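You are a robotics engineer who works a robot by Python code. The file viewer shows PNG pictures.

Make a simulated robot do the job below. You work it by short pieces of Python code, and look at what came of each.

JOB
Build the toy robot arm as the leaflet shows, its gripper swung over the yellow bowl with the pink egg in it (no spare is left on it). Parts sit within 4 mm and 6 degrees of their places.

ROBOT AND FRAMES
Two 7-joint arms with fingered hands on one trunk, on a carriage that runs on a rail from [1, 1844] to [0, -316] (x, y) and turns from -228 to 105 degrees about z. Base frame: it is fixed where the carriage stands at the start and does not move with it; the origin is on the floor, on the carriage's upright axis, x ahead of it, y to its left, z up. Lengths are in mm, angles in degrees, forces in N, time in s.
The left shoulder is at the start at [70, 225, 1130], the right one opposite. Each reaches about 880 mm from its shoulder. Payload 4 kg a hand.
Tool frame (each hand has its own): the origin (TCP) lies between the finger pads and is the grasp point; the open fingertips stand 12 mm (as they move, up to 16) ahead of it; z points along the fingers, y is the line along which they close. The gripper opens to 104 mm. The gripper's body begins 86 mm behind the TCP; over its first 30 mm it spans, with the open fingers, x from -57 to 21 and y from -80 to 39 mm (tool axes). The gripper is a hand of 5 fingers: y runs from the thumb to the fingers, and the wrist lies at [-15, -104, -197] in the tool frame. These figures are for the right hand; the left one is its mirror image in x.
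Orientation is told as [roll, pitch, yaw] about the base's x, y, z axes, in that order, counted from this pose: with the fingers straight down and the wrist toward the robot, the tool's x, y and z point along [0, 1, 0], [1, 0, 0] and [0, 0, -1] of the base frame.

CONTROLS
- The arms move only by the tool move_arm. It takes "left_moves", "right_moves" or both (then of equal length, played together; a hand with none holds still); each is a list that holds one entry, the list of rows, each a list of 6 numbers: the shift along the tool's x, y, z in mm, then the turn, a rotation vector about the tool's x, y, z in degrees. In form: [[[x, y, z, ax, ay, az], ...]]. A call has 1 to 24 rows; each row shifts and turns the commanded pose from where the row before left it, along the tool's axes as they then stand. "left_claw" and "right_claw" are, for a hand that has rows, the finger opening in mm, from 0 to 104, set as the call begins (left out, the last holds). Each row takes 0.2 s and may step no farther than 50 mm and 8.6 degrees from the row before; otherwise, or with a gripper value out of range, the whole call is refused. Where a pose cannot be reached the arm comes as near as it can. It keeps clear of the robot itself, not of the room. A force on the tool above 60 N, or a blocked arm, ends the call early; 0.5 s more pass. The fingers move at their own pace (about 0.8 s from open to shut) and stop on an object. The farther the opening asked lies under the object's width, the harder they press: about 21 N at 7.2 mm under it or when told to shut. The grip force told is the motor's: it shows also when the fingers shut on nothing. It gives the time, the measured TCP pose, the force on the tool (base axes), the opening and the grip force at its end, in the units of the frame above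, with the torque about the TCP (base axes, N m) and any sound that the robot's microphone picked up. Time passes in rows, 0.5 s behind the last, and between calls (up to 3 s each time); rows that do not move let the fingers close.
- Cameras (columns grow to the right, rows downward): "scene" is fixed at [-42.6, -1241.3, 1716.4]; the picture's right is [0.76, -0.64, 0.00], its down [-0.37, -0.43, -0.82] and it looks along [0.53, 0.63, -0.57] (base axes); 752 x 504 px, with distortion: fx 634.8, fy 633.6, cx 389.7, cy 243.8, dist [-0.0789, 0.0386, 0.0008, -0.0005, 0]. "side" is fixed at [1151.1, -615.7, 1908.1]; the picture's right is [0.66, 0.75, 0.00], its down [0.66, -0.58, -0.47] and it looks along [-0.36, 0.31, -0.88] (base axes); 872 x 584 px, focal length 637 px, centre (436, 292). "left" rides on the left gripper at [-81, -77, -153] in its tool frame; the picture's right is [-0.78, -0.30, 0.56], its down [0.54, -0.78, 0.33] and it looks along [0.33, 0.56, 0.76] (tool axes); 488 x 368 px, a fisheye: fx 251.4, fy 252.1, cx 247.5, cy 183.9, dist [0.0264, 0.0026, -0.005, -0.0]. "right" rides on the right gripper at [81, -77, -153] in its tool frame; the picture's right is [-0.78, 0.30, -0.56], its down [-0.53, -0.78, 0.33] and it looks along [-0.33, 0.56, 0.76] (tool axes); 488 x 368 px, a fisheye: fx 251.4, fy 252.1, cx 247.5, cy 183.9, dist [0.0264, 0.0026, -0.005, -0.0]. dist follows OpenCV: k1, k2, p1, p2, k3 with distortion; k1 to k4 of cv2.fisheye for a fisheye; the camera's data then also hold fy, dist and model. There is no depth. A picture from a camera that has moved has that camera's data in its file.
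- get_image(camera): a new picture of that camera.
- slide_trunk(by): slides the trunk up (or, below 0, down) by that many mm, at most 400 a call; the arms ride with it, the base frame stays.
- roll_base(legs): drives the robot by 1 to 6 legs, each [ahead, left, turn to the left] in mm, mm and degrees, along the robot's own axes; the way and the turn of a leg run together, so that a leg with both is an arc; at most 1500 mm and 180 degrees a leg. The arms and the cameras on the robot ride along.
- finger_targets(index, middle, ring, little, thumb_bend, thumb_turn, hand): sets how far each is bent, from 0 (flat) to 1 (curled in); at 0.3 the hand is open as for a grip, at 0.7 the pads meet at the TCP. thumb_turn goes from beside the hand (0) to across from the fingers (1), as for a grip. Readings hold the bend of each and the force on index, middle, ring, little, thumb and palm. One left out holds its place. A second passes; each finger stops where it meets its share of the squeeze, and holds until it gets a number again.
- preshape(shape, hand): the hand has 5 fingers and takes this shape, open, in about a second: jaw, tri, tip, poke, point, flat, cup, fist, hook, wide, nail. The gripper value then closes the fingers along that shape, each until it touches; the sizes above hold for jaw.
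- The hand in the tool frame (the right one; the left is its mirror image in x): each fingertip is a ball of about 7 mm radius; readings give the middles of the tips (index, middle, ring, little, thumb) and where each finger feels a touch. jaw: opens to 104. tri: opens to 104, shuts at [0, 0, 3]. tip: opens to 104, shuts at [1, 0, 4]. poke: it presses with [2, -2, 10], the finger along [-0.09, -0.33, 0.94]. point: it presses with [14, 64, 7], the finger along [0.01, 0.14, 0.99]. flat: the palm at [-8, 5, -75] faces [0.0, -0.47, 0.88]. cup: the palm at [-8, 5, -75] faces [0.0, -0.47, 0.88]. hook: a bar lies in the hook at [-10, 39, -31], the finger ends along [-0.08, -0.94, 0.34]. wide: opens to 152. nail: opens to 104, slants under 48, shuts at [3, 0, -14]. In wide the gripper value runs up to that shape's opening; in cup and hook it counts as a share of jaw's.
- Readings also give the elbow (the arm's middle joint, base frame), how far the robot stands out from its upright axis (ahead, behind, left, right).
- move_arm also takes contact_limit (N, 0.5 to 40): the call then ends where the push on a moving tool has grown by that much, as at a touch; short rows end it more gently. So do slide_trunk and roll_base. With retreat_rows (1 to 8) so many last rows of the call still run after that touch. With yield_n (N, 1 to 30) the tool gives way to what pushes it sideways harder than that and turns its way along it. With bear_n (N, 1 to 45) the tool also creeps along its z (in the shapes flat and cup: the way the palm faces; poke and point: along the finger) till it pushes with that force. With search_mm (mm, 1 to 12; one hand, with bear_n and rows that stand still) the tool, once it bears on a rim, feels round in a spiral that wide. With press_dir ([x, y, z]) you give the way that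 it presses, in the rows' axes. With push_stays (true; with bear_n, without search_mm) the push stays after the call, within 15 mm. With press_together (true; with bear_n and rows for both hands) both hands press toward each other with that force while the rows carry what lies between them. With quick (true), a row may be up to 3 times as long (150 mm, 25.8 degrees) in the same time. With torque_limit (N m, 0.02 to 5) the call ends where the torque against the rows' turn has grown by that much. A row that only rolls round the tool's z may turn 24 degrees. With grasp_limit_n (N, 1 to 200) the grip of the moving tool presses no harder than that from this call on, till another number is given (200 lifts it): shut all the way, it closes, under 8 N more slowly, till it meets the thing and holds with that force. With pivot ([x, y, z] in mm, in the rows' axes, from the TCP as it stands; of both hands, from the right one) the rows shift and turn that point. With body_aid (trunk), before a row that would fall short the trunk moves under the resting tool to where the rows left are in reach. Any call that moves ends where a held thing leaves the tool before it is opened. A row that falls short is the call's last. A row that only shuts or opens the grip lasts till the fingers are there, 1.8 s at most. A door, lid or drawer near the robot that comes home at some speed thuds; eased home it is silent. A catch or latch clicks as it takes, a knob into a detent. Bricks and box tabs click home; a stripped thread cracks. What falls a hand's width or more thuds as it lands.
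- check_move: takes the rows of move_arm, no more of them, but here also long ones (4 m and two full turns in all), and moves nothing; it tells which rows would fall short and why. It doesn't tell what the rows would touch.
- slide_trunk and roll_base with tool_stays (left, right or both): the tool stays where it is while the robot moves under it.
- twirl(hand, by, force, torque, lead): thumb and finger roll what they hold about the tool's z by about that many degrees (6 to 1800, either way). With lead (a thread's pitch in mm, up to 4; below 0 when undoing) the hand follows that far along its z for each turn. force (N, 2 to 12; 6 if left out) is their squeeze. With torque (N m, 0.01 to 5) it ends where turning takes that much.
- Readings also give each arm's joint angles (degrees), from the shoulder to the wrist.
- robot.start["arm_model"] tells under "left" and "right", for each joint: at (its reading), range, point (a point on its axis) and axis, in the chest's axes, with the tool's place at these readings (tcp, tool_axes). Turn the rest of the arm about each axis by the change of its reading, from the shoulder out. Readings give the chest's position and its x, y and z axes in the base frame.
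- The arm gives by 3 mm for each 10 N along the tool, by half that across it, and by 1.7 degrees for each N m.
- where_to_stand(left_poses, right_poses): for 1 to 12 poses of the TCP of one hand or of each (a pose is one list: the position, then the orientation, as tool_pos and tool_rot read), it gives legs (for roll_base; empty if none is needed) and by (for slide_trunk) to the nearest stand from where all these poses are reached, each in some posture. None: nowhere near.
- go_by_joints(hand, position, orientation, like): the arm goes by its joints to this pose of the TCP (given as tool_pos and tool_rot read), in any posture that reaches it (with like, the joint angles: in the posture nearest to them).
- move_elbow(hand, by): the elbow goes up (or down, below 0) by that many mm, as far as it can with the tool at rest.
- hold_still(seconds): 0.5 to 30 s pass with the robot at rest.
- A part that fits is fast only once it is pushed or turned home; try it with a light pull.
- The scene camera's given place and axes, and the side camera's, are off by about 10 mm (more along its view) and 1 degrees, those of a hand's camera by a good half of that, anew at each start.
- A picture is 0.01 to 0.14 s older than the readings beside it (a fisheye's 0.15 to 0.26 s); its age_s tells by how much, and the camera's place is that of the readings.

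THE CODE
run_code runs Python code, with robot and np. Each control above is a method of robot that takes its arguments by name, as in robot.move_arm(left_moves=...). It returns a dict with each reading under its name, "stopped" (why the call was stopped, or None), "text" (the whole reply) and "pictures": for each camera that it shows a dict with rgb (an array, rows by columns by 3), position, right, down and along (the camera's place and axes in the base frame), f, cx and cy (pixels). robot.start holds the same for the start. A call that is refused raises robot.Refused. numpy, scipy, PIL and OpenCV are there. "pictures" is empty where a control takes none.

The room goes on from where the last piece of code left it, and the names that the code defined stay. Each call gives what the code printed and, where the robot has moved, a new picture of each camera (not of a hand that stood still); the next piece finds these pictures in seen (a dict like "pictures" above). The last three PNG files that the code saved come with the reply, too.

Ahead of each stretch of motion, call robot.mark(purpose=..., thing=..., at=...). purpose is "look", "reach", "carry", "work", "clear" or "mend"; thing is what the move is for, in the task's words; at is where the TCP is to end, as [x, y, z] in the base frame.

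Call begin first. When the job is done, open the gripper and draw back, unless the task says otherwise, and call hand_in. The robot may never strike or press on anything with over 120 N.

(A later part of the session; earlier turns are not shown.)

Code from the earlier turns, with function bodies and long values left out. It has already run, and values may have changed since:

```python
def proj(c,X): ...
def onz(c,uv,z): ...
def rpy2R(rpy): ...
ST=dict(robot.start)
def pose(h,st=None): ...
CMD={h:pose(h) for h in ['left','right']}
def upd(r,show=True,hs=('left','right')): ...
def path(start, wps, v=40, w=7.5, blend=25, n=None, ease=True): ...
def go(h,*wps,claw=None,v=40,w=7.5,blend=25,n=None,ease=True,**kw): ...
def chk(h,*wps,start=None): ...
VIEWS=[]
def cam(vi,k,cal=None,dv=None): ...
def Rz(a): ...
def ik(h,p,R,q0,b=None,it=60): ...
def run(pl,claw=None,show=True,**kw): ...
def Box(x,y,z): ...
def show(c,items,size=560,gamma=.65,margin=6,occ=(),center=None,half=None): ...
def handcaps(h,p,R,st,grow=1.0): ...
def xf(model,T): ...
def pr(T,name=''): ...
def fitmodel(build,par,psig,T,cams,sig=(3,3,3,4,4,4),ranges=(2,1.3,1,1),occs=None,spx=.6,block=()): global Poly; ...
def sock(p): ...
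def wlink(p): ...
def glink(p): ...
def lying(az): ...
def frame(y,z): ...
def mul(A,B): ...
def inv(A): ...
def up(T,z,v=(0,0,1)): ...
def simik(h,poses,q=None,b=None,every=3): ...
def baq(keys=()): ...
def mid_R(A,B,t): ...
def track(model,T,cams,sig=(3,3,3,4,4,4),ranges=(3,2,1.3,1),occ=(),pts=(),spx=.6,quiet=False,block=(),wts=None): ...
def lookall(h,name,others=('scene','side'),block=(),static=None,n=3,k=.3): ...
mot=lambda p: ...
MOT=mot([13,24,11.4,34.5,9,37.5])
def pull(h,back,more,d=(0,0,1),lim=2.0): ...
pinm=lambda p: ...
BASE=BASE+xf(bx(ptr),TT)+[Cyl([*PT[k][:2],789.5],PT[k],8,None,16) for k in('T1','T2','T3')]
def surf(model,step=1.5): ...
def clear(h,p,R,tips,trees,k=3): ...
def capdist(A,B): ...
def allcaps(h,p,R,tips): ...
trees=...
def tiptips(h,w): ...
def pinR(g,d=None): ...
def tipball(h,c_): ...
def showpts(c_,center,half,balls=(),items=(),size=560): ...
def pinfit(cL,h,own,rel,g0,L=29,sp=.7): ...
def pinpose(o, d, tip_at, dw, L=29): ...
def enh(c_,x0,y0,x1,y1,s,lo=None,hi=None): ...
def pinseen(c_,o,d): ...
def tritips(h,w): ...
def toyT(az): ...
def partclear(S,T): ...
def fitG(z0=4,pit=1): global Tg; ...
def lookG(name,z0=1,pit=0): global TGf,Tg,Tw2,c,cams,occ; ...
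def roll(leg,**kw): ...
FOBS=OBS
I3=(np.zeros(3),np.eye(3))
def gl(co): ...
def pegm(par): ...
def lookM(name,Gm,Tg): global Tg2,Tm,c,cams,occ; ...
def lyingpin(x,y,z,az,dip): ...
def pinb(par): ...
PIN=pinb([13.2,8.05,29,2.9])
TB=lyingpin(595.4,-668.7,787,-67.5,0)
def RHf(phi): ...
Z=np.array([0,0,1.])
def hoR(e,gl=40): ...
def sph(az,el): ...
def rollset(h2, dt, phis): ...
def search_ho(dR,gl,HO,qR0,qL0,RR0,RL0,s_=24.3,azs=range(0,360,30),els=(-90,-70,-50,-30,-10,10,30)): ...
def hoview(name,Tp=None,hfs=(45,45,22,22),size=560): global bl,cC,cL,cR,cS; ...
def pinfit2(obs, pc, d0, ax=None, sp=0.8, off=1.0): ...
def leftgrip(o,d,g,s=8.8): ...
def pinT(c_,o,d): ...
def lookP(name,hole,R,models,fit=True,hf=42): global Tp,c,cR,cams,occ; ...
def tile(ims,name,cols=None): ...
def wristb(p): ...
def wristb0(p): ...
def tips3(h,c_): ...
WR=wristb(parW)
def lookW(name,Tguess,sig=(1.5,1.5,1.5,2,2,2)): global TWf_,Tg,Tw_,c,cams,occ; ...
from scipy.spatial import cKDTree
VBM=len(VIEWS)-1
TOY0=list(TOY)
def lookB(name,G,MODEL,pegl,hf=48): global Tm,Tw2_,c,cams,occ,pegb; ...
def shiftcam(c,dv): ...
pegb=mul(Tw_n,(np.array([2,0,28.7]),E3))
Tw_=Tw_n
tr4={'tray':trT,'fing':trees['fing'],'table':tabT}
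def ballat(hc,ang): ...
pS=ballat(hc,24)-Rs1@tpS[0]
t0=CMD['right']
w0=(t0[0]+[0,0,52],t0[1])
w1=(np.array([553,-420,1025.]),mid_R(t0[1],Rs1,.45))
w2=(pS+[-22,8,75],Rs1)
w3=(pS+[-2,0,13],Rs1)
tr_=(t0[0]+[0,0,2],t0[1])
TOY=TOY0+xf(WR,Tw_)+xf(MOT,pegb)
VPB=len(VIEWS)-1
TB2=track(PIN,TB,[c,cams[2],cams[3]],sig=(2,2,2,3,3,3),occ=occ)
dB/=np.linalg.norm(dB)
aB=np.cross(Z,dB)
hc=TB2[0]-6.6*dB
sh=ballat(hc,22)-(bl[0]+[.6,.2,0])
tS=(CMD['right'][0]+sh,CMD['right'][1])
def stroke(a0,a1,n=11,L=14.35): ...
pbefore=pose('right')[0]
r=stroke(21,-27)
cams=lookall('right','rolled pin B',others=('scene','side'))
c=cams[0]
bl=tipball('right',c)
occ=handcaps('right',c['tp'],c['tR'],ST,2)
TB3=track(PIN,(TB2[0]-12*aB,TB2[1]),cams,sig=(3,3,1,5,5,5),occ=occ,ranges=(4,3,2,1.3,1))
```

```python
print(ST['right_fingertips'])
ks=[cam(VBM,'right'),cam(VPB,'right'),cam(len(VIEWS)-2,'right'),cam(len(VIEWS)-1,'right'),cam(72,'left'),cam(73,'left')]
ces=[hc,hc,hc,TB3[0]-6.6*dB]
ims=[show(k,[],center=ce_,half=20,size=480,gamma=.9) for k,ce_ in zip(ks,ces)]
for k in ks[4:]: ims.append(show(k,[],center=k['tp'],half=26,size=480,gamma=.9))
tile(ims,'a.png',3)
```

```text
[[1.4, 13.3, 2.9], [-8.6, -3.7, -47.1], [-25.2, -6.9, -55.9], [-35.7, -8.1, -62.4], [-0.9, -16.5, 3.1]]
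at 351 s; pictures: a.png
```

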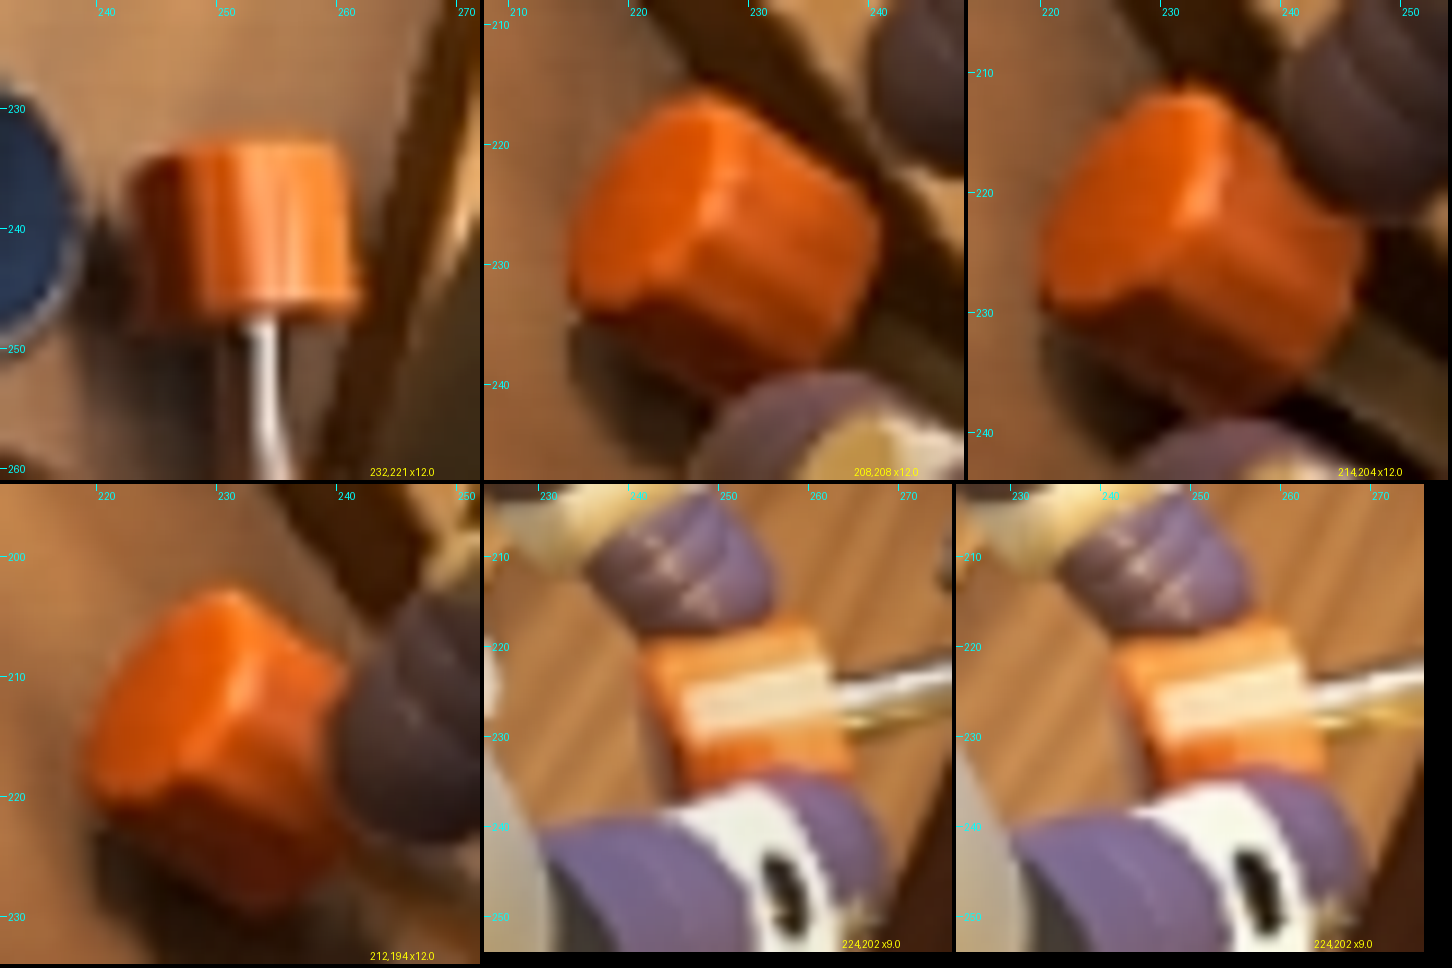

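```python
p0_,R=CMD['right'];pbefore=pose('right')[0]
r=run({'right':[(p0_-x*aB+z*Z,R) for x,z in((1.5,-.3),(3,-.7),(4.5,-1.2),(5.5,-1.6))]},bear_n=2,press_dir=list(map(float,R.T@(-Z))),show=True)
print(pose('right')[0]-pbefore,r.get('right_touch'),ST['right_fingertips'][0])
p0_,R=CMD['right']
run({'right':[(p0_+z*Z+x*aB,R) for x,z in((0,1.2),(0,2.6),(0,4.5),(2,7),(6,9))]})
cams=lookall('right','rolled pin B 2',others=('scene','side'));c=cams[0];bl=tipball('right',c);print(bl)
occ=handcaps('right',c['tp'],c['tR'],ST,2)
TB4=track(PIN,(TB3[0]-2*aB,TB2[1]),cams,sig=(4,4,1,5,5,5),occ=occ,ranges=(4,3,2,1.3,1));pr(TB4);print(TB4[1][:,2],(TB4[0]-TB2[0])@aB)
tile([showpts(k,TB4[0],hf,bl,[(PIN,TB4)],size=600) for k,hf in zip(cams,(45,22,22))],'a.png')
```

```text
t 352.3 right [557.8, -679.4, 805.3] [-7.9, -13.1, 22.4] F [-0.7, -0.3, 0.1] M [0.0, -0.01, -0.03] w 15.8 gf 0.1 ff [0.0, 0.0, 0.0, 0.0, 0.0, 0.0]
[-4.5 -2.3  0.3] None [0.3, 14.7, 3.7]
t 353.7 right [562.5, -677.6, 813.5] [-7.9, -13.1, 22.4] F [-0.4, -0.8, -0.2] M [0.01, -0.02, -0.02] w 15.8 gf 0.1 ff [0.1, 0.0, 0.0, 0.1, 0.0, 0.0]
reloc2 [ 0.18 -0.61 -1.72 -0.02  0.14  0.12] n 1254 scores [244, 244, 244, 244, 244]
seen-cmd [-0.98 -1.93 -2.37]
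[[ 576.38 -673.28  811.61]
 [ 548.57 -686.05  805.36]]
track [-0.16  0.37  0.01  6.74  3.43  1.12] +- [0.17 0.11 0.19 2.22 4.45 0.62] n/med [(48, 0.24), (77, 0.24), (94, 0.35)]
 [ 581.02 -674.61  788.37] [-177.8    83.25  118.46]
[ 0.44 -0.89 -0.12] -15.941612628160602
at 354 s; pictures: scene, right, side, a.png
```

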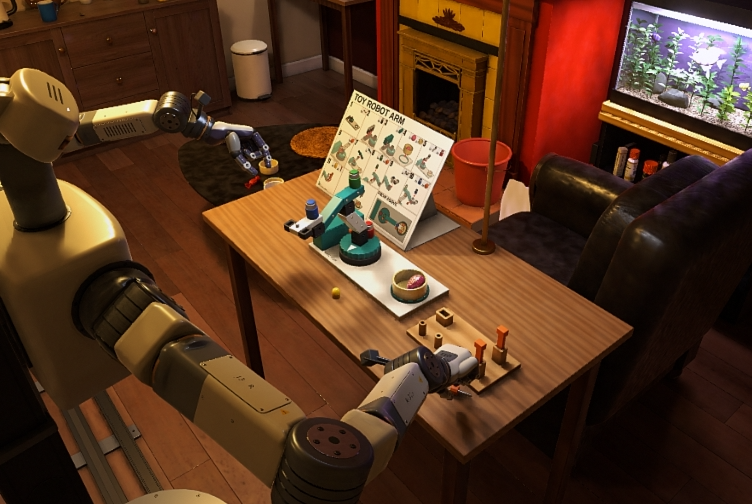

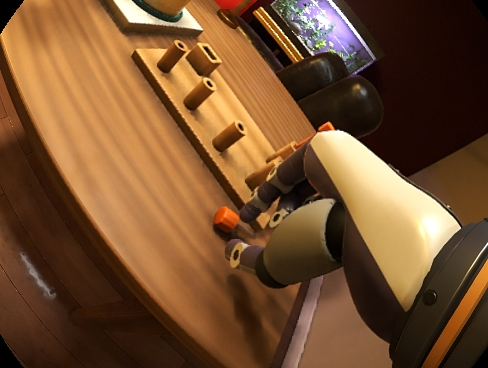

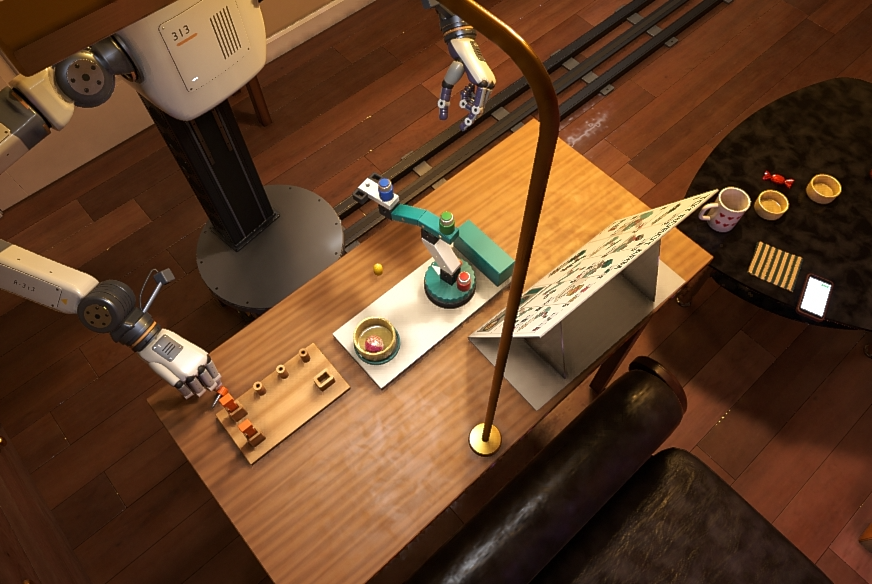

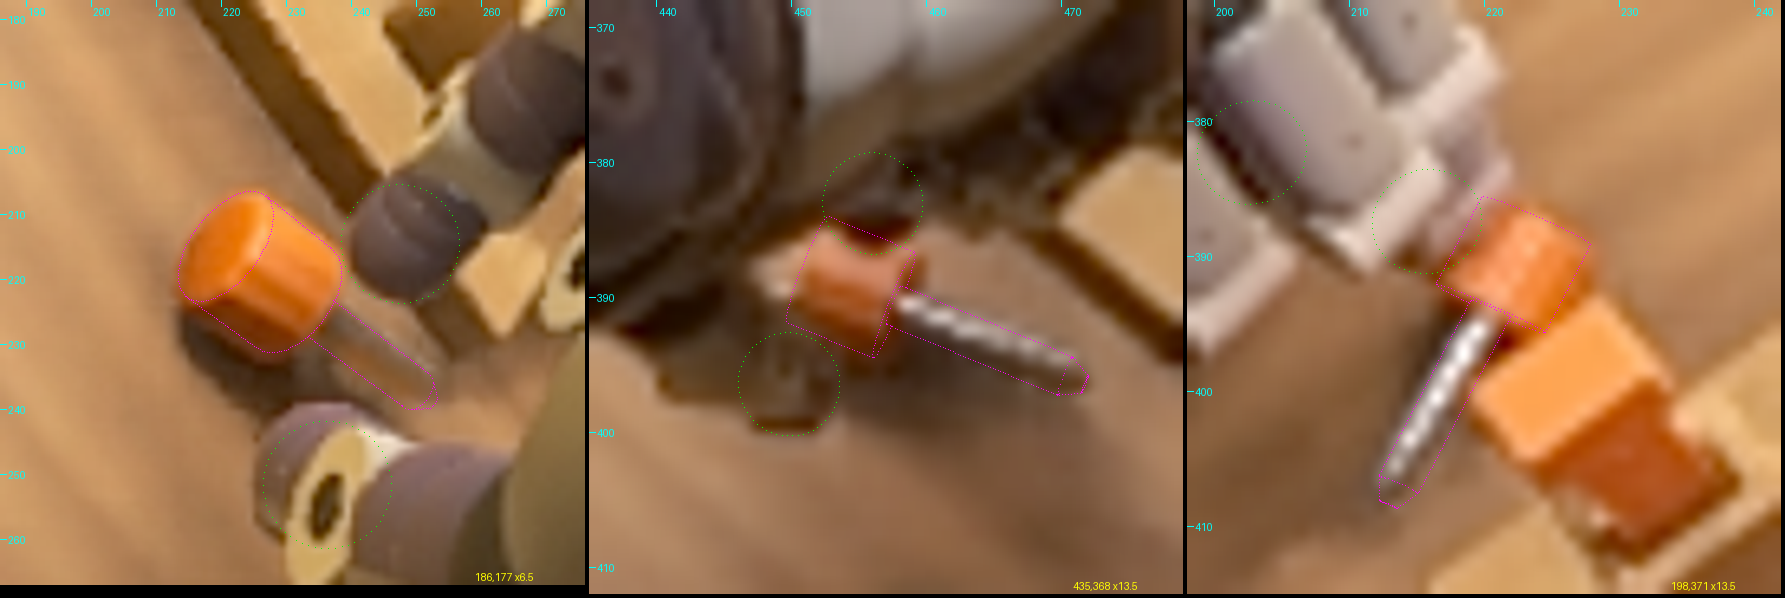

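```python
F1=np.array([640.7,-668.9,850.]);F2=np.array([699.8,-669.5,850.])
ims=[]
for vi in (60,63,64):
    k=cam(vi,'right');ims.append(show(k,[],center=(F1+F2)/2-[0,0,15],half=75 if vi>60 else 50,size=640,gamma=.7))
for nm in ('scene','side'):
    k=cam(87,nm);ims.append(show(k,[],center=(F1+F2)/2-[0,0,15],half=35,size=640,gamma=.8))
for vi in (78,):
    k=cam(vi,'right');print(proj(k,[F1,F2]))
k=cam(VBM,'right');ims.append(show(k,[],center=(F1+F2)/2-[0,0,15],half=75,size=640,gamma=.6))
tile(ims,'a.png',3)
```

```text
[[347.08 429.5 ]
 [347.23 395.14]]
at 354 s; pictures: a.png
```

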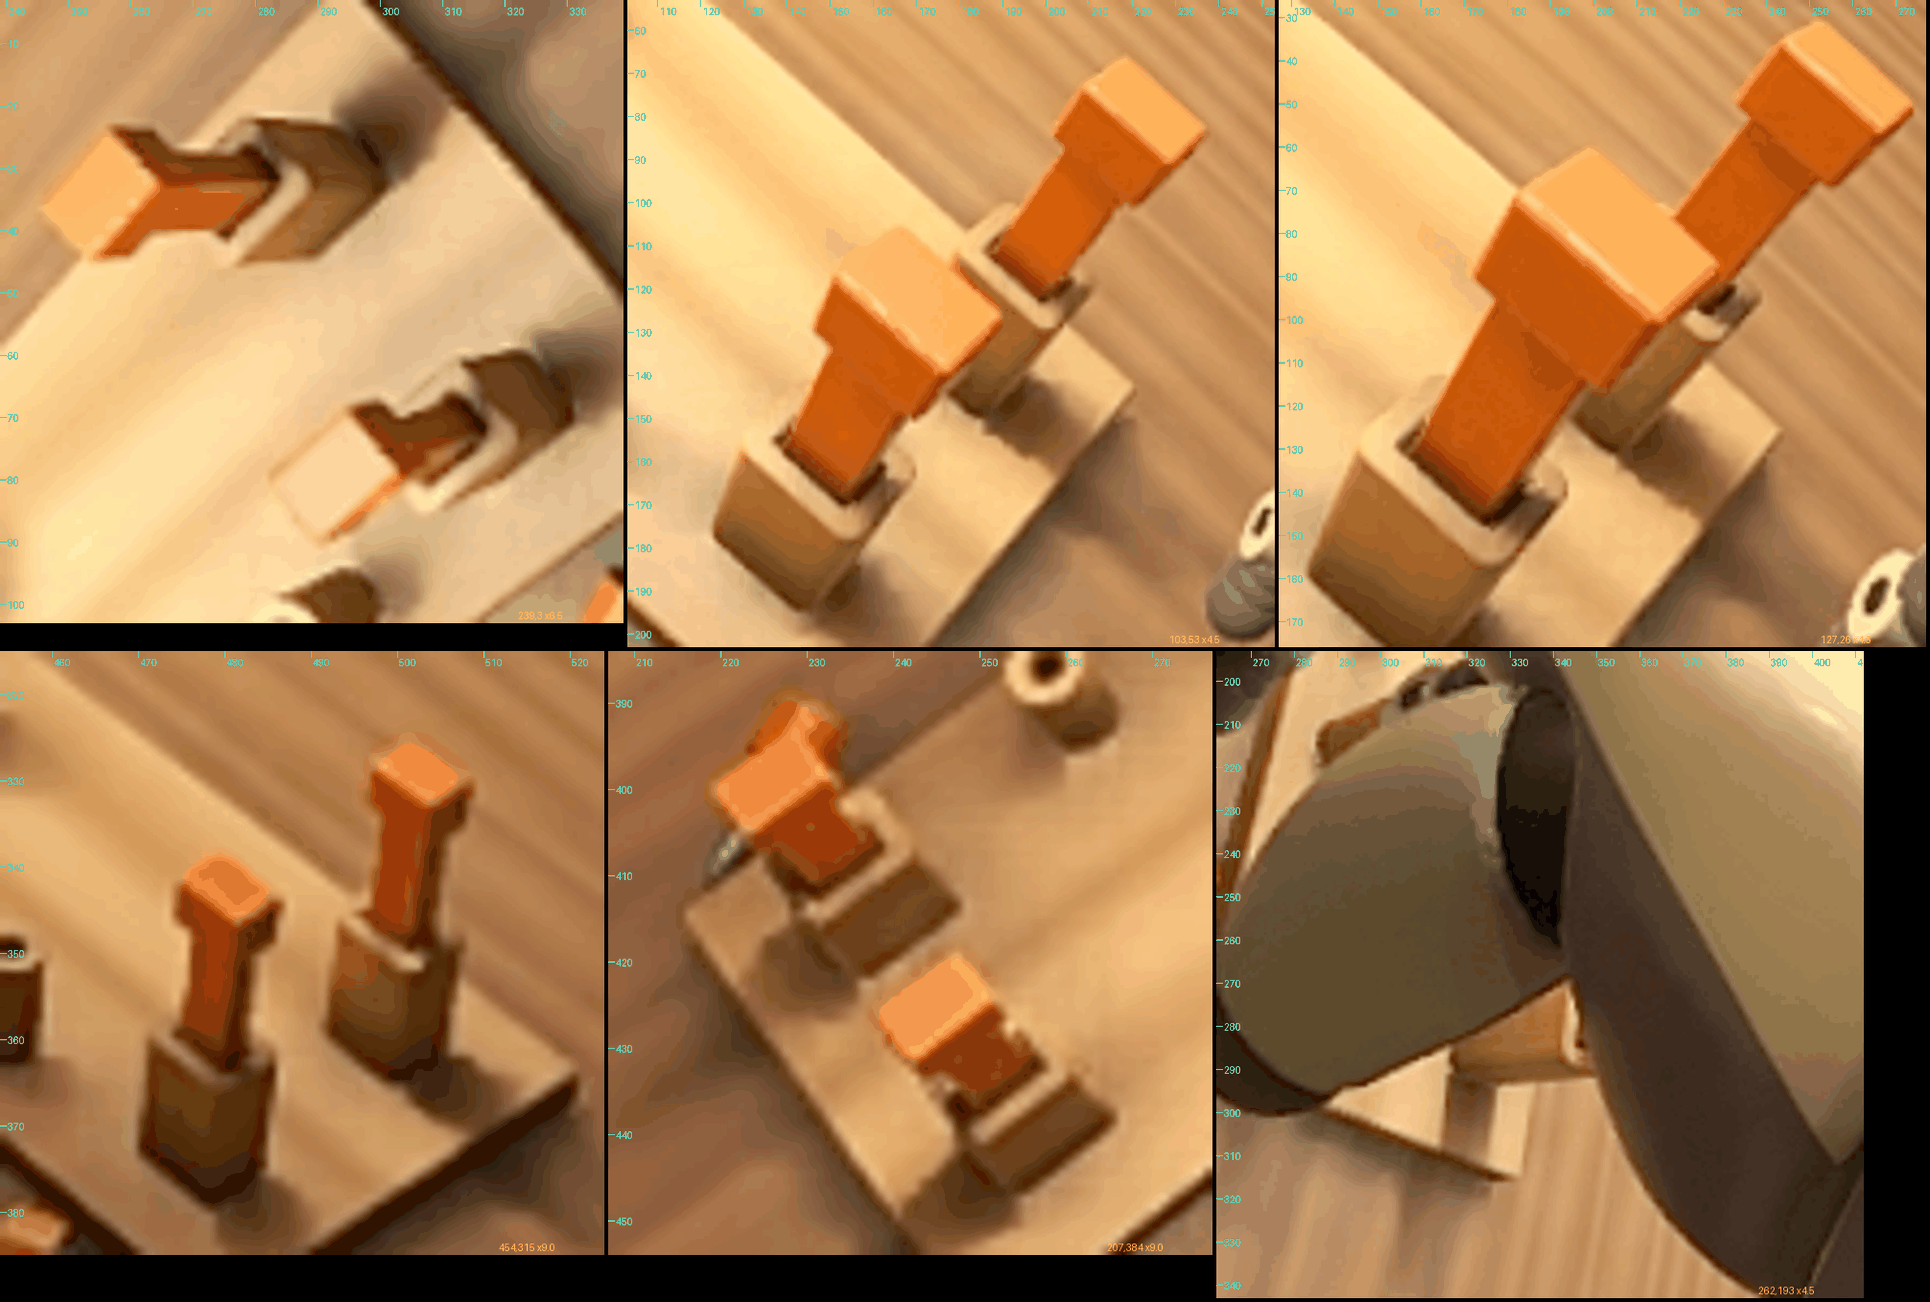

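```python
k63,k64,k60=cam(63,'right'),cam(64,'right'),cam(60,'right')
def px63(x,y): return (103+(x-627)/4.5,53+y/4.5)
def px64(x,y): return (127+(x-1278)/4.5,26+y/4.5)
for nm,a,b in [('F1 top nearL',(834,276),(1518,196)),('F1 top far',(899,225),(1590,147)),('F1 top R',(1002,319),(1720,269)),('F1 top near',(942,373),(1655,322)),('F1 bot L',(814,326),(1474,276)),('F1 bot near',(916,418),(1601,393)),('shaft L',(791,441),(1421,448)),('shaft near',(845,487),(1488,508)),('holder L',(743,449),(1358,447)),('holder near',(838,541),(1487,570)),('holder foot L',(713,535),(1309,573)),('F2 top nearL',(1084,85),(1778,47)),('F2 top far',(1125,56),(1823,22)),('F2 top R',(1205,130),(1913,110)),('F2 top near',(1169,162),(1870,140))]:
    print(nm,px63(*a),px64(*b))
    print('   z876.7',onz(k63,px63(*a),876.7).round(1),onz(k64,px64(*b),876.7).round(1))
```

```text
F1 top nearL (149.0, 114.33333333333334) (180.33333333333334, 69.55555555555556)
   z876.7 [ 632.3 -657.8  876.7] [ 633.2 -658.7  876.7]
F1 top far (163.44444444444446, 103.0) (196.33333333333331, 58.666666666666664)
   z876.7 [ 644.5 -658.1  876.7] [ 645.7 -658.5  876.7]
F1 top R (186.33333333333331, 123.88888888888889) (225.22222222222223, 85.77777777777777)
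   z876.7 [ 644.  -675.8  876.7] [ 644.8 -676.9  876.7]
F1 top near (173.0, 135.88888888888889) (210.77777777777777, 97.55555555555556)
   z876.7 [ 632.  -675.3  876.7] [ 632.6 -676.5  876.7]
F1 bot L (144.55555555555554, 125.44444444444444) (170.55555555555554, 87.33333333333334)
   z876.7 [ 625.2 -660.8  876.7] [ 622.  -662.6  876.7]
F1 bot near (167.22222222222223, 145.88888888888889) (198.77777777777777, 113.33333333333333)
   z876.7 [ 624.9 -676.8  876.7] [ 621.5 -677.8  876.7]
shaft L (139.44444444444446, 151.0) (158.77777777777777, 125.55555555555556)
   z876.7 [ 612.2 -668.6  876.7] [ 604.9 -670.9  876.7]
shaft near (151.44444444444446, 161.22222222222223) (173.66666666666666, 138.88888888888889)
   z876.7 [ 612.3 -676.3  876.7] [ 604.8 -677.9  876.7]
holder L (128.77777777777777, 152.77777777777777) (144.77777777777777, 125.33333333333333)
   z876.7 [ 607.7 -665.5  876.7] [ 601.2 -667.5  876.7]
holder near (149.88888888888889, 173.22222222222223) (173.44444444444446, 152.66666666666669)
   z876.7 [ 606.9 -679.7  876.7] [ 600.6 -681.1  876.7]
holder foot L (122.11111111111111, 171.88888888888889) (133.88888888888889, 153.33333333333331)
   z876.7 [ 598.2 -669.6  876.7] [ 590.7 -671.8  876.7]
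F2 top nearL (204.55555555555554, 71.88888888888889) (238.11111111111111, 36.44444444444444)
   z876.7 [ 688.5 -658.3  876.7] [ 687.  -659.9  876.7]
F2 top far (213.66666666666669, 65.44444444444444) (248.11111111111111, 30.88888888888889)
   z876.7 [ 700.7 -658.4  876.7] [ 701.1 -659.9  876.7]
F2 top R (231.44444444444446, 81.88888888888889) (268.1111111111111, 50.44444444444444)
   z876.7 [ 700.  -675.9  876.7] [ 699.6 -677.5  876.7]
F2 top near (223.44444444444446, 89.0) (258.55555555555554, 57.111111111111114)
   z876.7 [ 688.  -675.8  876.7] [ 685.  -676.9  876.7]
at 354 s; pictures: none, as the robot has not moved
```

```python
def fingb(p):
    hx,hy,hz,sx,sy,ox,oy,oz,dx1,dy1,dx2,dy2,sep,hx1,hy1=p
    out=[]
    for x0,dx,dy in ((0,dx1,dy1),(sep,dx2,dy2)):
        out+=[Box((x0+dx-hx/2,x0+dx+hx/2),(dy-hy/2,dy+hy/2),(-hz,0)),Box((x0+dx-sx/2,x0+dx+sx/2),(dy-sy/2,dy+sy/2),(-60,-hz)),Box((x0-ox/2,x0+ox/2),(-oy/2,oy/2),(-88,-oz))]
    return out
TF0=(np.array([640.5,-668.5,878.]),Rz(-1.15))
par=[13.5,19.5,14,8.5,14,19,24,52,0,0,0,0,59,0,0]
vs=[k63,k64,k60,cam(87,'scene'),cam(87,'side')]
parF,TF=fitmodel(fingb,par,[2,2,3,2,2,3,3,5,1,1,1,1,2,.01,.01],TF0,vs,sig=(2,2,3,.01,.01,1),ranges=(5,4,3,2,1.3,1,1))
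tile([show(k,[(fingb(parF),TF)],center=(F1+F2)/2-[0,0,15],half=hf,size=640,gamma=.7) for k,hf in zip(vs,(75,75,50,35,35))],'a.png',3)
```

```text
par [14.31 19.08 12.19  7.1  13.69 17.33 24.46 49.87  0.2   0.52  0.35  0.3  59.66  0.    0.  ] +- [0.11 0.08 0.12 0.29 0.1  0.15 0.11 0.17 0.12 0.07 0.17 0.1  0.13 0.01 0.01] median px 0.31
 [ 639.04 -669.91  876.68] [-0.    0.   -1.13]
at 354 s; pictures: a.png
```

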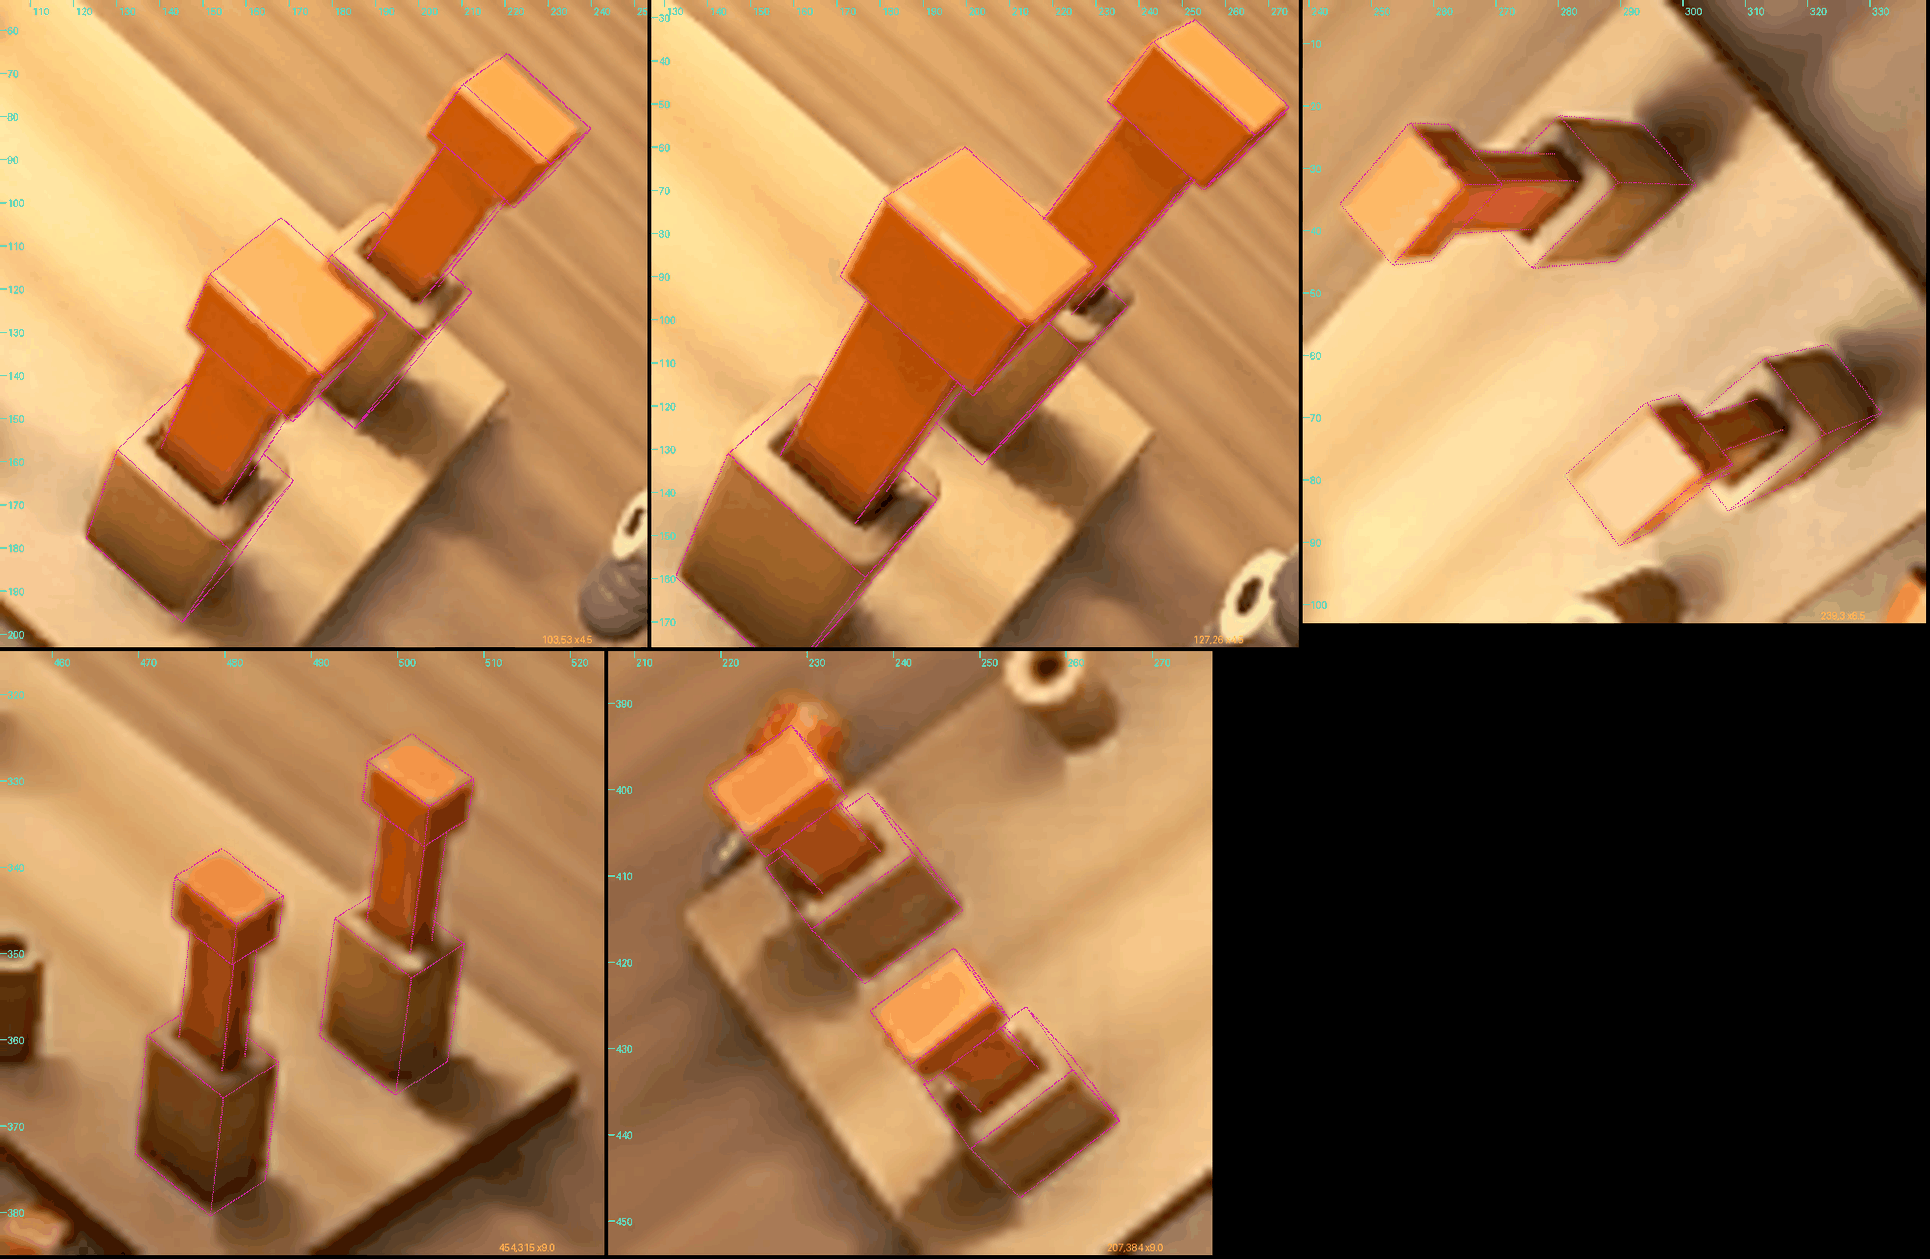

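```python
FALL=xf(fingb(parF),TF);tr4['fing']=cKDTree(surf(FALL,1.0))
dB=TB4[1][:,2]*[1,1,0];dB/=np.linalg.norm(dB);dB=dB+.5*TB[1][:,2];dB/=np.linalg.norm(dB);aB=np.cross(Z,dB);yawB=np.degrees(np.arctan2(aB[1],aB[0]));print(yawB)
oB=TB4[0].copy();oB[2]=787.3
qR0=np.array(ST['right_joint angles'])
for pt_ in (-7,-11,-14):
  for rl in (30,38):
    R=rpy2R([rl,pt_,yawB]);tp_=tiptips('right',12)
    for s_ in (11,16):
        p=oB+s_*dB-R@np.array([.5,0,3.4]);p[2]+=786.6-(p+tp_[[0,4]]@R.T)[:,2].min()
        q,e,_=ik('right',p,R,qR0,None,it=80)
        print(pt_,rl,s_,np.round(q),round(e,1),clear('right',p,R,tp_,tr4,3),(p+tp_[[0,4]]@R.T)[:,2].round(1))
```

```text
24.994001524593152
-7 30 11 [ 31.  71. -44.  72. 131. -51. -40.] 0.1 {'tray': [(0.6, 'idxD'), (4.2, 'idxM'), (11.2, 'ringP')], 'fing': [(0.4, 'idxP'), (1.4, 'idxM'), (9.6, 'midP')], 'table': [(-0.3, 'thD'), (2.5, 'idxD'), (10.3, 'th2')]} [789.  786.6]
-7 30 16 [ 31.  70. -43.  70. 131. -52. -41.] 0.1 {'tray': [(-1.0, 'idxD'), (4.2, 'idxM'), (13.7, 'ringP')], 'fing': [(-1.1, 'idxP'), (-0.1, 'idxM'), (10.4, 'idxD')], 'table': [(-0.4, 'thD'), (2.6, 'idxD'), (10.3, 'th2')]} [789.  786.6]
-7 38 11 [ 31.  66. -40.  63. 134. -61. -42.] 0.1 {'tray': [(0.3, 'idxD'), (3.7, 'idxM'), (7.4, 'ringP')], 'fing': [(-1.3, 'idxP'), (-0.3, 'idxM'), (11.0, 'midP')], 'table': [(-0.3, 'thD'), (2.8, 'idxD'), (7.8, 'litP')]} [789.2 786.6]
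-7 38 16 [ 32.  66. -40.  62. 134. -62. -42.] 0.1 {'tray': [(-1.2, 'idxD'), (3.7, 'idxM'), (10.7, 'ringP')], 'fing': [(-0.6, 'idxP'), (0.4, 'idxM'), (9.7, 'idxD')], 'table': [(-0.4, 'thD'), (2.8, 'idxD'), (7.8, 'litP')]} [789.2 786.6]
-11 30 11 [ 26.  71. -40.  72. 135. -50. -46.] 0.1 {'tray': [(2.4, 'idxD'), (6.8, 'idxM'), (13.4, 'ringP')], 'fing': [(2.7, 'idxP'), (3.7, 'idxM'), (11.5, 'midP')], 'table': [(-0.3, 'thD'), (4.3, 'idxD'), (9.4, 'th2')]} [790.8 786.6]
-11 30 16 [ 27.  70. -40.  71. 135. -51. -46.] 0.1 {'tray': [(0.7, 'idxD'), (6.8, 'idxM'), (15.8, 'ringP')], 'fing': [(1.4, 'idxP'), (2.4, 'idxM'), (11.4, 'idxD')], 'table': [(-0.4, 'thD'), (4.4, 'idxD'), (9.4, 'th2')]} [790.8 786.6]
-11 38 11 [ 28.  66. -38.  63. 138. -59. -47.] 0.1 {'tray': [(2.1, 'idxD'), (6.4, 'idxM'), (9.3, 'ringP')], 'fing': [(1.1, 'idxP'), (2.1, 'idxM'), (12.5, 'midP')], 'table': [(-0.3, 'thD'), (4.6, 'idxD'), (8.3, 'th2')]} [791.  786.6]
-11 38 16 [ 29.  66. -39.  62. 138. -60. -48.] 0.2 {'tray': [(0.6, 'idxD'), (6.4, 'idxM'), (12.5, 'ringP')], 'fing': [(1.6, 'idxP'), (2.6, 'idxM'), (10.7, 'idxD')], 'table': [(-0.4, 'thD'), (4.6, 'idxD'), (8.3, 'th2')]} [791.  786.6]
-14 30 11 [ 23.  71. -37.  73. 139. -49. -50.] 0.1 {'tray': [(3.6, 'idxD'), (8.7, 'idxM'), (14.9, 'ringP')], 'fing': [(4.6, 'idxP'), (5.6, 'idxM'), (13.0, 'midP')], 'table': [(-0.3, 'thD'), (5.7, 'idxD'), (8.7, 'th2')]} [792.1 786.6]
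-14 30 16 [ 23.  70. -37.  71. 138. -50. -51.] 0.1 {'tray': [(1.9, 'idxD'), (8.7, 'idxM'), (17.3, 'ringP')], 'fing': [(3.4, 'idxP'), (4.4, 'idxM'), (12.2, 'idxD')], 'table': [(-0.3, 'thD'), (5.7, 'idxD'), (8.7, 'th2')]} [792.1 786.6]
-14 38 11 [ 24.  65. -33.  64. 139. -60. -50.] 0.1 {'tray': [(3.5, 'idxD'), (8.3, 'idxM'), (10.8, 'ringP')], 'fing': [(3.0, 'idxP'), (4.0, 'idxM'), (13.6, 'idxD')], 'table': [(-0.3, 'thD'), (5.9, 'idxD'), (7.6, 'th2')]} [792.3 786.6]
-14 38 16 [ 25.  65. -34.  62. 139. -61. -50.] 0.1 {'tray': [(1.8, 'idxD'), (8.3, 'idxM'), (13.8, 'ringP')], 'fing': [(3.4, 'idxP'), (4.4, 'idxM'), (11.5, 'idxD')], 'table': [(-0.3, 'thD'), (5.9, 'idxD'), (7.6, 'th2')]} [792.3 786.6]
at 354 s; pictures: none, as the robot has not moved
```

```python
R=CMD['right'][1];off_=CMD['right'][0]-pose('right')[0]
st2=np.array([570.6,-674.3,803.1])+off_*[1,1,1]+[0,0,0]
robot.mark(purpose='work',thing='pin',at=list(map(float,st2-27*aB)))
r=run({'right':[(st2+[-3,-1.2,9],R),(st2+[0,0,6],R)]+[(st2+[0,0,z],R) for z in (3.2,1.8,.9,0,-.7,-1.4,-2.1)]},contact_limit=1.4,show=False)
print(r['stopped'],pose('right')[0],r.get('right_touch'),r['right_finger forces'])
if r['stopped'] or r['right_finger forces'][0]>.4:
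    p0_,R=CMD['right'];xs=np.linspace(0,27,14)[1:]
    r=run({'right':[(p0_-x*aB+Z*(3*np.sin(np.pi*x/30)),R) for x in xs]},bear_n=2,press_dir=list(map(float,R.T@(-Z))))
    print(r.get('right_touch'))
cams=lookall('right','rolled pin B 3',others=('scene','side'));c=cams[0];bl=tipball('right',c);print(bl)
occ=handcaps('right',c['tp'],c['tR'],ST,2)
TB5=track(PIN,(TB4[0]-15*aB,frame(aB,dB)),cams,sig=(4,4,1,5,5,5),occ=occ,ranges=(4,3,2,1.3,1));pr(TB5);print(TB5[1][:,2],(TB5[0]-TB4[0])@aB)
tile([showpts(k,TB5[0],hf,bl,[(PIN,TB5)],size=600) for k,hf in zip(cams,(45,22,22))],'a.png')
```

```text
stopped in row 9 (right hand): the force on the tool changed by as much as was asked; the commanded pose now lies on the row's line, as far along as the tool got [ 572.  -674.1  802.4] [[1.4, 10.2, 8.8], None, None, None, None] [1.0, 0.1, 0.1, 0.0, 0.0, 0.0]
t 359.4 right [547.2, -686.5, 805.7] [-7.9, -13.1, 22.4] F [-0.4, 0.4, 1.6] M [0.02, -0.02, 0.01] w 16.9 gf 0.0 ff [1.5, 0.1, 0.0, 0.1, 0.0, 0.1]
[[3.2, 14.0, 11.7], None, None, None, None]
reloc2 [-0.17  0.46 -1.61 -0.06  0.08  0.13] n 1231 scores [246, 246, 246, 246, 246]
seen-cmd [-0.8   0.65 -1.84]
[[ 558.28 -680.55  804.02]
 [ 532.69 -692.99  797.26]]
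track [ 1.08 -0.49 -1.03  1.27  1.53  1.76] +- [0.2  0.12 0.22 2.26 4.44 0.62] n/med [(36, 0.35), (61, 0.2), (105, 0.38)]
 [ 568.51 -681.44  787.35] [-155.37   88.01  141.38]
[ 0.45 -0.89 -0.03] -14.229355227314185
at 360 s; pictures: scene, right, side, a.png
```

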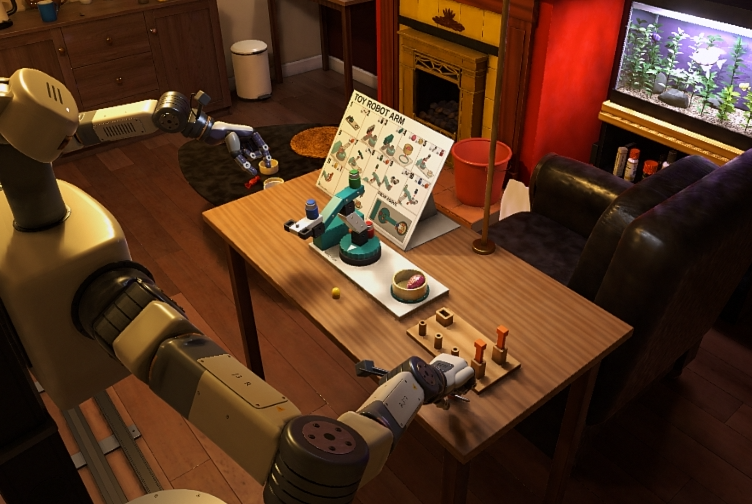

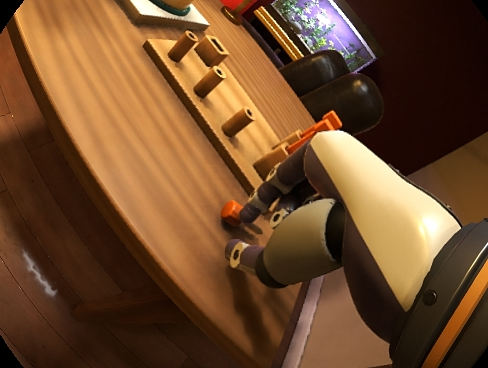

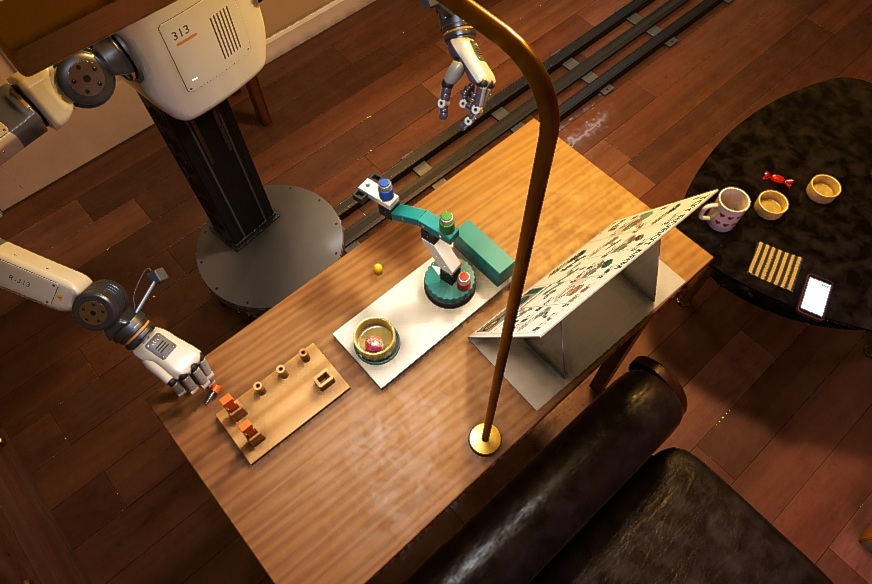

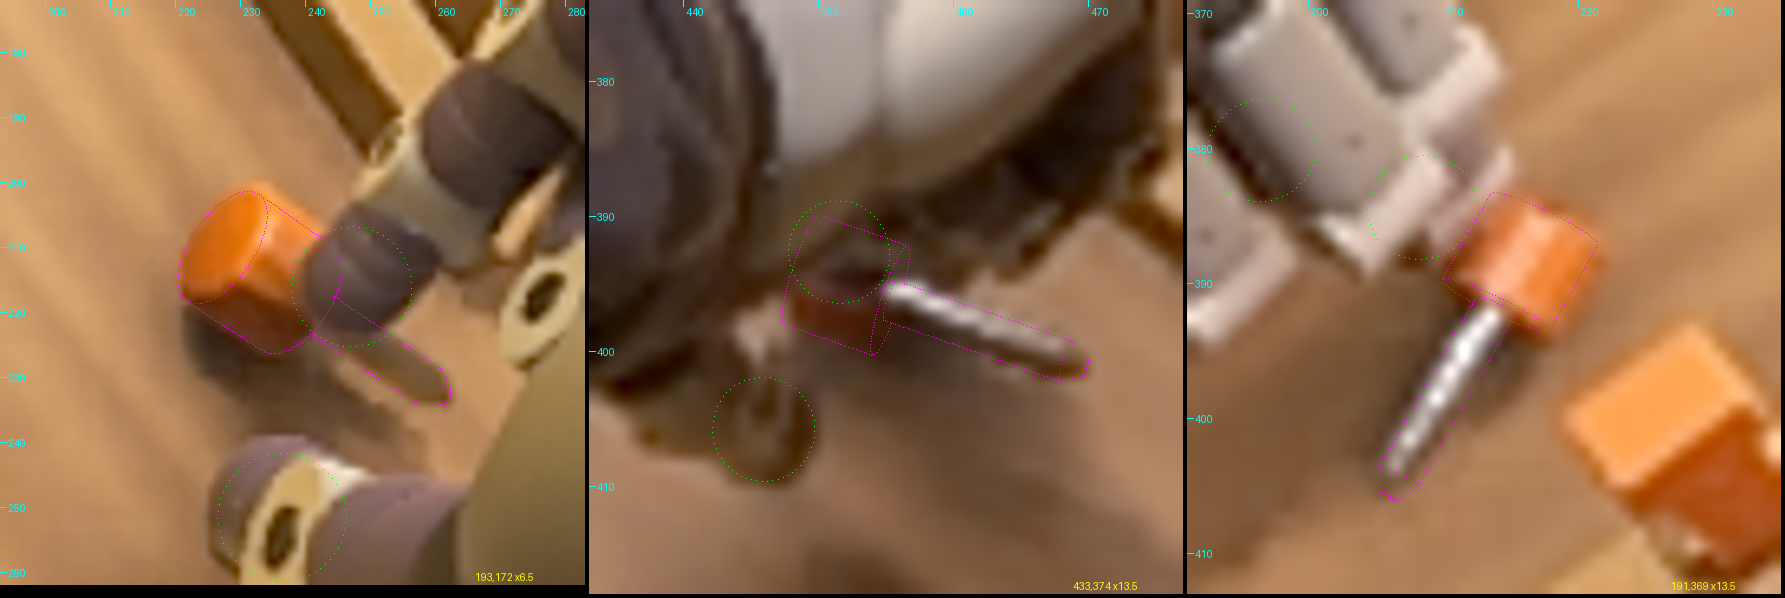

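```python
dB=TB5[1][:,2]*[1,1,0];dB/=np.linalg.norm(dB);aB=np.cross(Z,dB);yawB=np.degrees(np.arctan2(aB[1],aB[0]));print(yawB)
oB=TB5[0]-1.7*aB;oB[2]=787.3
Rk=rpy2R([37,-6,yawB]);tp_=tiptips('right',14)
pk_=oB+13*dB-Rk@np.array([.5,0,3.4]);pk_[2]+=786.8-(pk_+tp_[[0,4]]@Rk.T)[:,2].min()
print(clear('right',pk_,Rk,tp_,tr4,2))
p0_,R=CMD['right']
w1=(p0_+[-1,-.5,9],R);w2=(pk_+[-1,0,30],mid_R(R,Rk,.75));w3=(pk_+[0,0,17],Rk)
pl=path(CMD['right'],[w1,w2,w3],v=20,w=6.5,blend=6)
tr5=dict(tr4,pin=cKDTree(surf(xf(PIN,(oB,frame(aB,dB))),1.)))
for p,R_ in pl: print(p.round(),{k:v[0] for k,v in clear('right',p,R_,tp_,tr5,1).items()})
print(chk('right',*pl)[:50])
robot.mark(purpose='reach',thing='pin',at=list(map(float,pk_)))
run({'right':[(p0_+[-.8,-.4,1.2],R)]+pl},{'right':16})
cams=lookall('right','over shaft B',others=('scene','side'));c=cams[0];bl=tipball('right',c);print(bl)
occ=handcaps('right',c['tp'],c['tR'],ST,2)
TB6=track(PIN,(oB,frame(aB,dB)),cams,sig=(3,3,1,5,5,5),occ=occ,ranges=(4,3,2,1.3,1));pr(TB6);print(TB6[1][:,2])
tile([showpts(k,TB6[0],hf,bl,[(PIN,TB6)],size=600) for k,hf in zip(cams,(45,22,22))],'a.png')
```

```text
26.738592315555362
{'tray': [(7.3, 'idxM'), (8.3, 'idxD')], 'fing': [(12.5, 'idxP'), (13.5, 'idxM')], 'table': [(-0.1, 'thD'), (2.7, 'idxD')]}
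[ 547. -687.  814.] {'tray': (46.5, 'idxD'), 'fing': (52.7, 'idxM'), 'table': (21.6, 'thD'), 'pin': (11.1, 'idxD')}
[ 551. -689.  816.] {'tray': (43.5, 'idxD'), 'fing': (46.7, 'idxP'), 'table': (23.5, 'thD'), 'pin': (12.0, 'idxD')}
[ 556. -690.  817.] {'tray': (40.1, 'idxD'), 'fing': (40.3, 'idxP'), 'table': (24.7, 'thD'), 'pin': (12.9, 'idxD')}
[ 561. -692.  818.] {'tray': (37.0, 'idxD'), 'fing': (33.9, 'idxP'), 'table': (26.0, 'thD'), 'pin': (14.6, 'idxD')}
[ 566. -694.  819.] {'tray': (34.1, 'idxD'), 'fing': (27.8, 'idxP'), 'table': (27.3, 'thD'), 'pin': (17.0, 'idxD')}
[ 570. -695.  820.] {'tray': (31.7, 'idxD'), 'fing': (22.4, 'idxP'), 'table': (28.5, 'thD'), 'pin': (19.3, 'thD')}
[ 573. -696.  817.] {'tray': (28.1, 'idxD'), 'fing': (20.8, 'idxP'), 'table': (26.1, 'thD'), 'pin': (17.5, 'thD')}
[ 573. -696.  810.] {'tray': (22.9, 'idxD'), 'fing': (17.4, 'idxP'), 'table': (19.5, 'thD'), 'pin': (12.9, 'thD')}
[ 574. -696.  807.] {'tray': (20.8, 'idxD'), 'fing': (15.2, 'idxP'), 'table': (16.8, 'thD'), 'pin': (10.7, 'thD')}
every row is in reach
right fingertips at the last
t 362.4 right [572.9, -695.3, 804.9] [37.0, -5.8, 26.9] F [0.3, -1.0, -0.1] M [-0.01, 0.02, 0.02] w 16.9 gf 0.1 ff [0.1, 0.1, 0.0, 0.1, 0.0, 0.0]
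reloc2 [-0.58 -0.99  0.27 -0.11  0.15 -0.02] n 1128 scores [459, 459, 459, 458, 457]
seen-cmd [-1.13 -0.19 -1.64]
[[ 585.82 -688.07  804.16]
 [ 557.69 -702.56  800.96]]
track [ 0.78  0.37 -0.35  0.76  0.62  7.6 ] +- [0.2  0.24 0.43 2.74 4.34 0.96] n/med [(47, 0.54), (32, 0.28), (44, 0.4)]
 [ 567.77 -681.83  786.95] [-171.21   89.02  133.13]
[ 0.56 -0.83 -0.02]
at 362 s; pictures: scene, right, side, a.png
```

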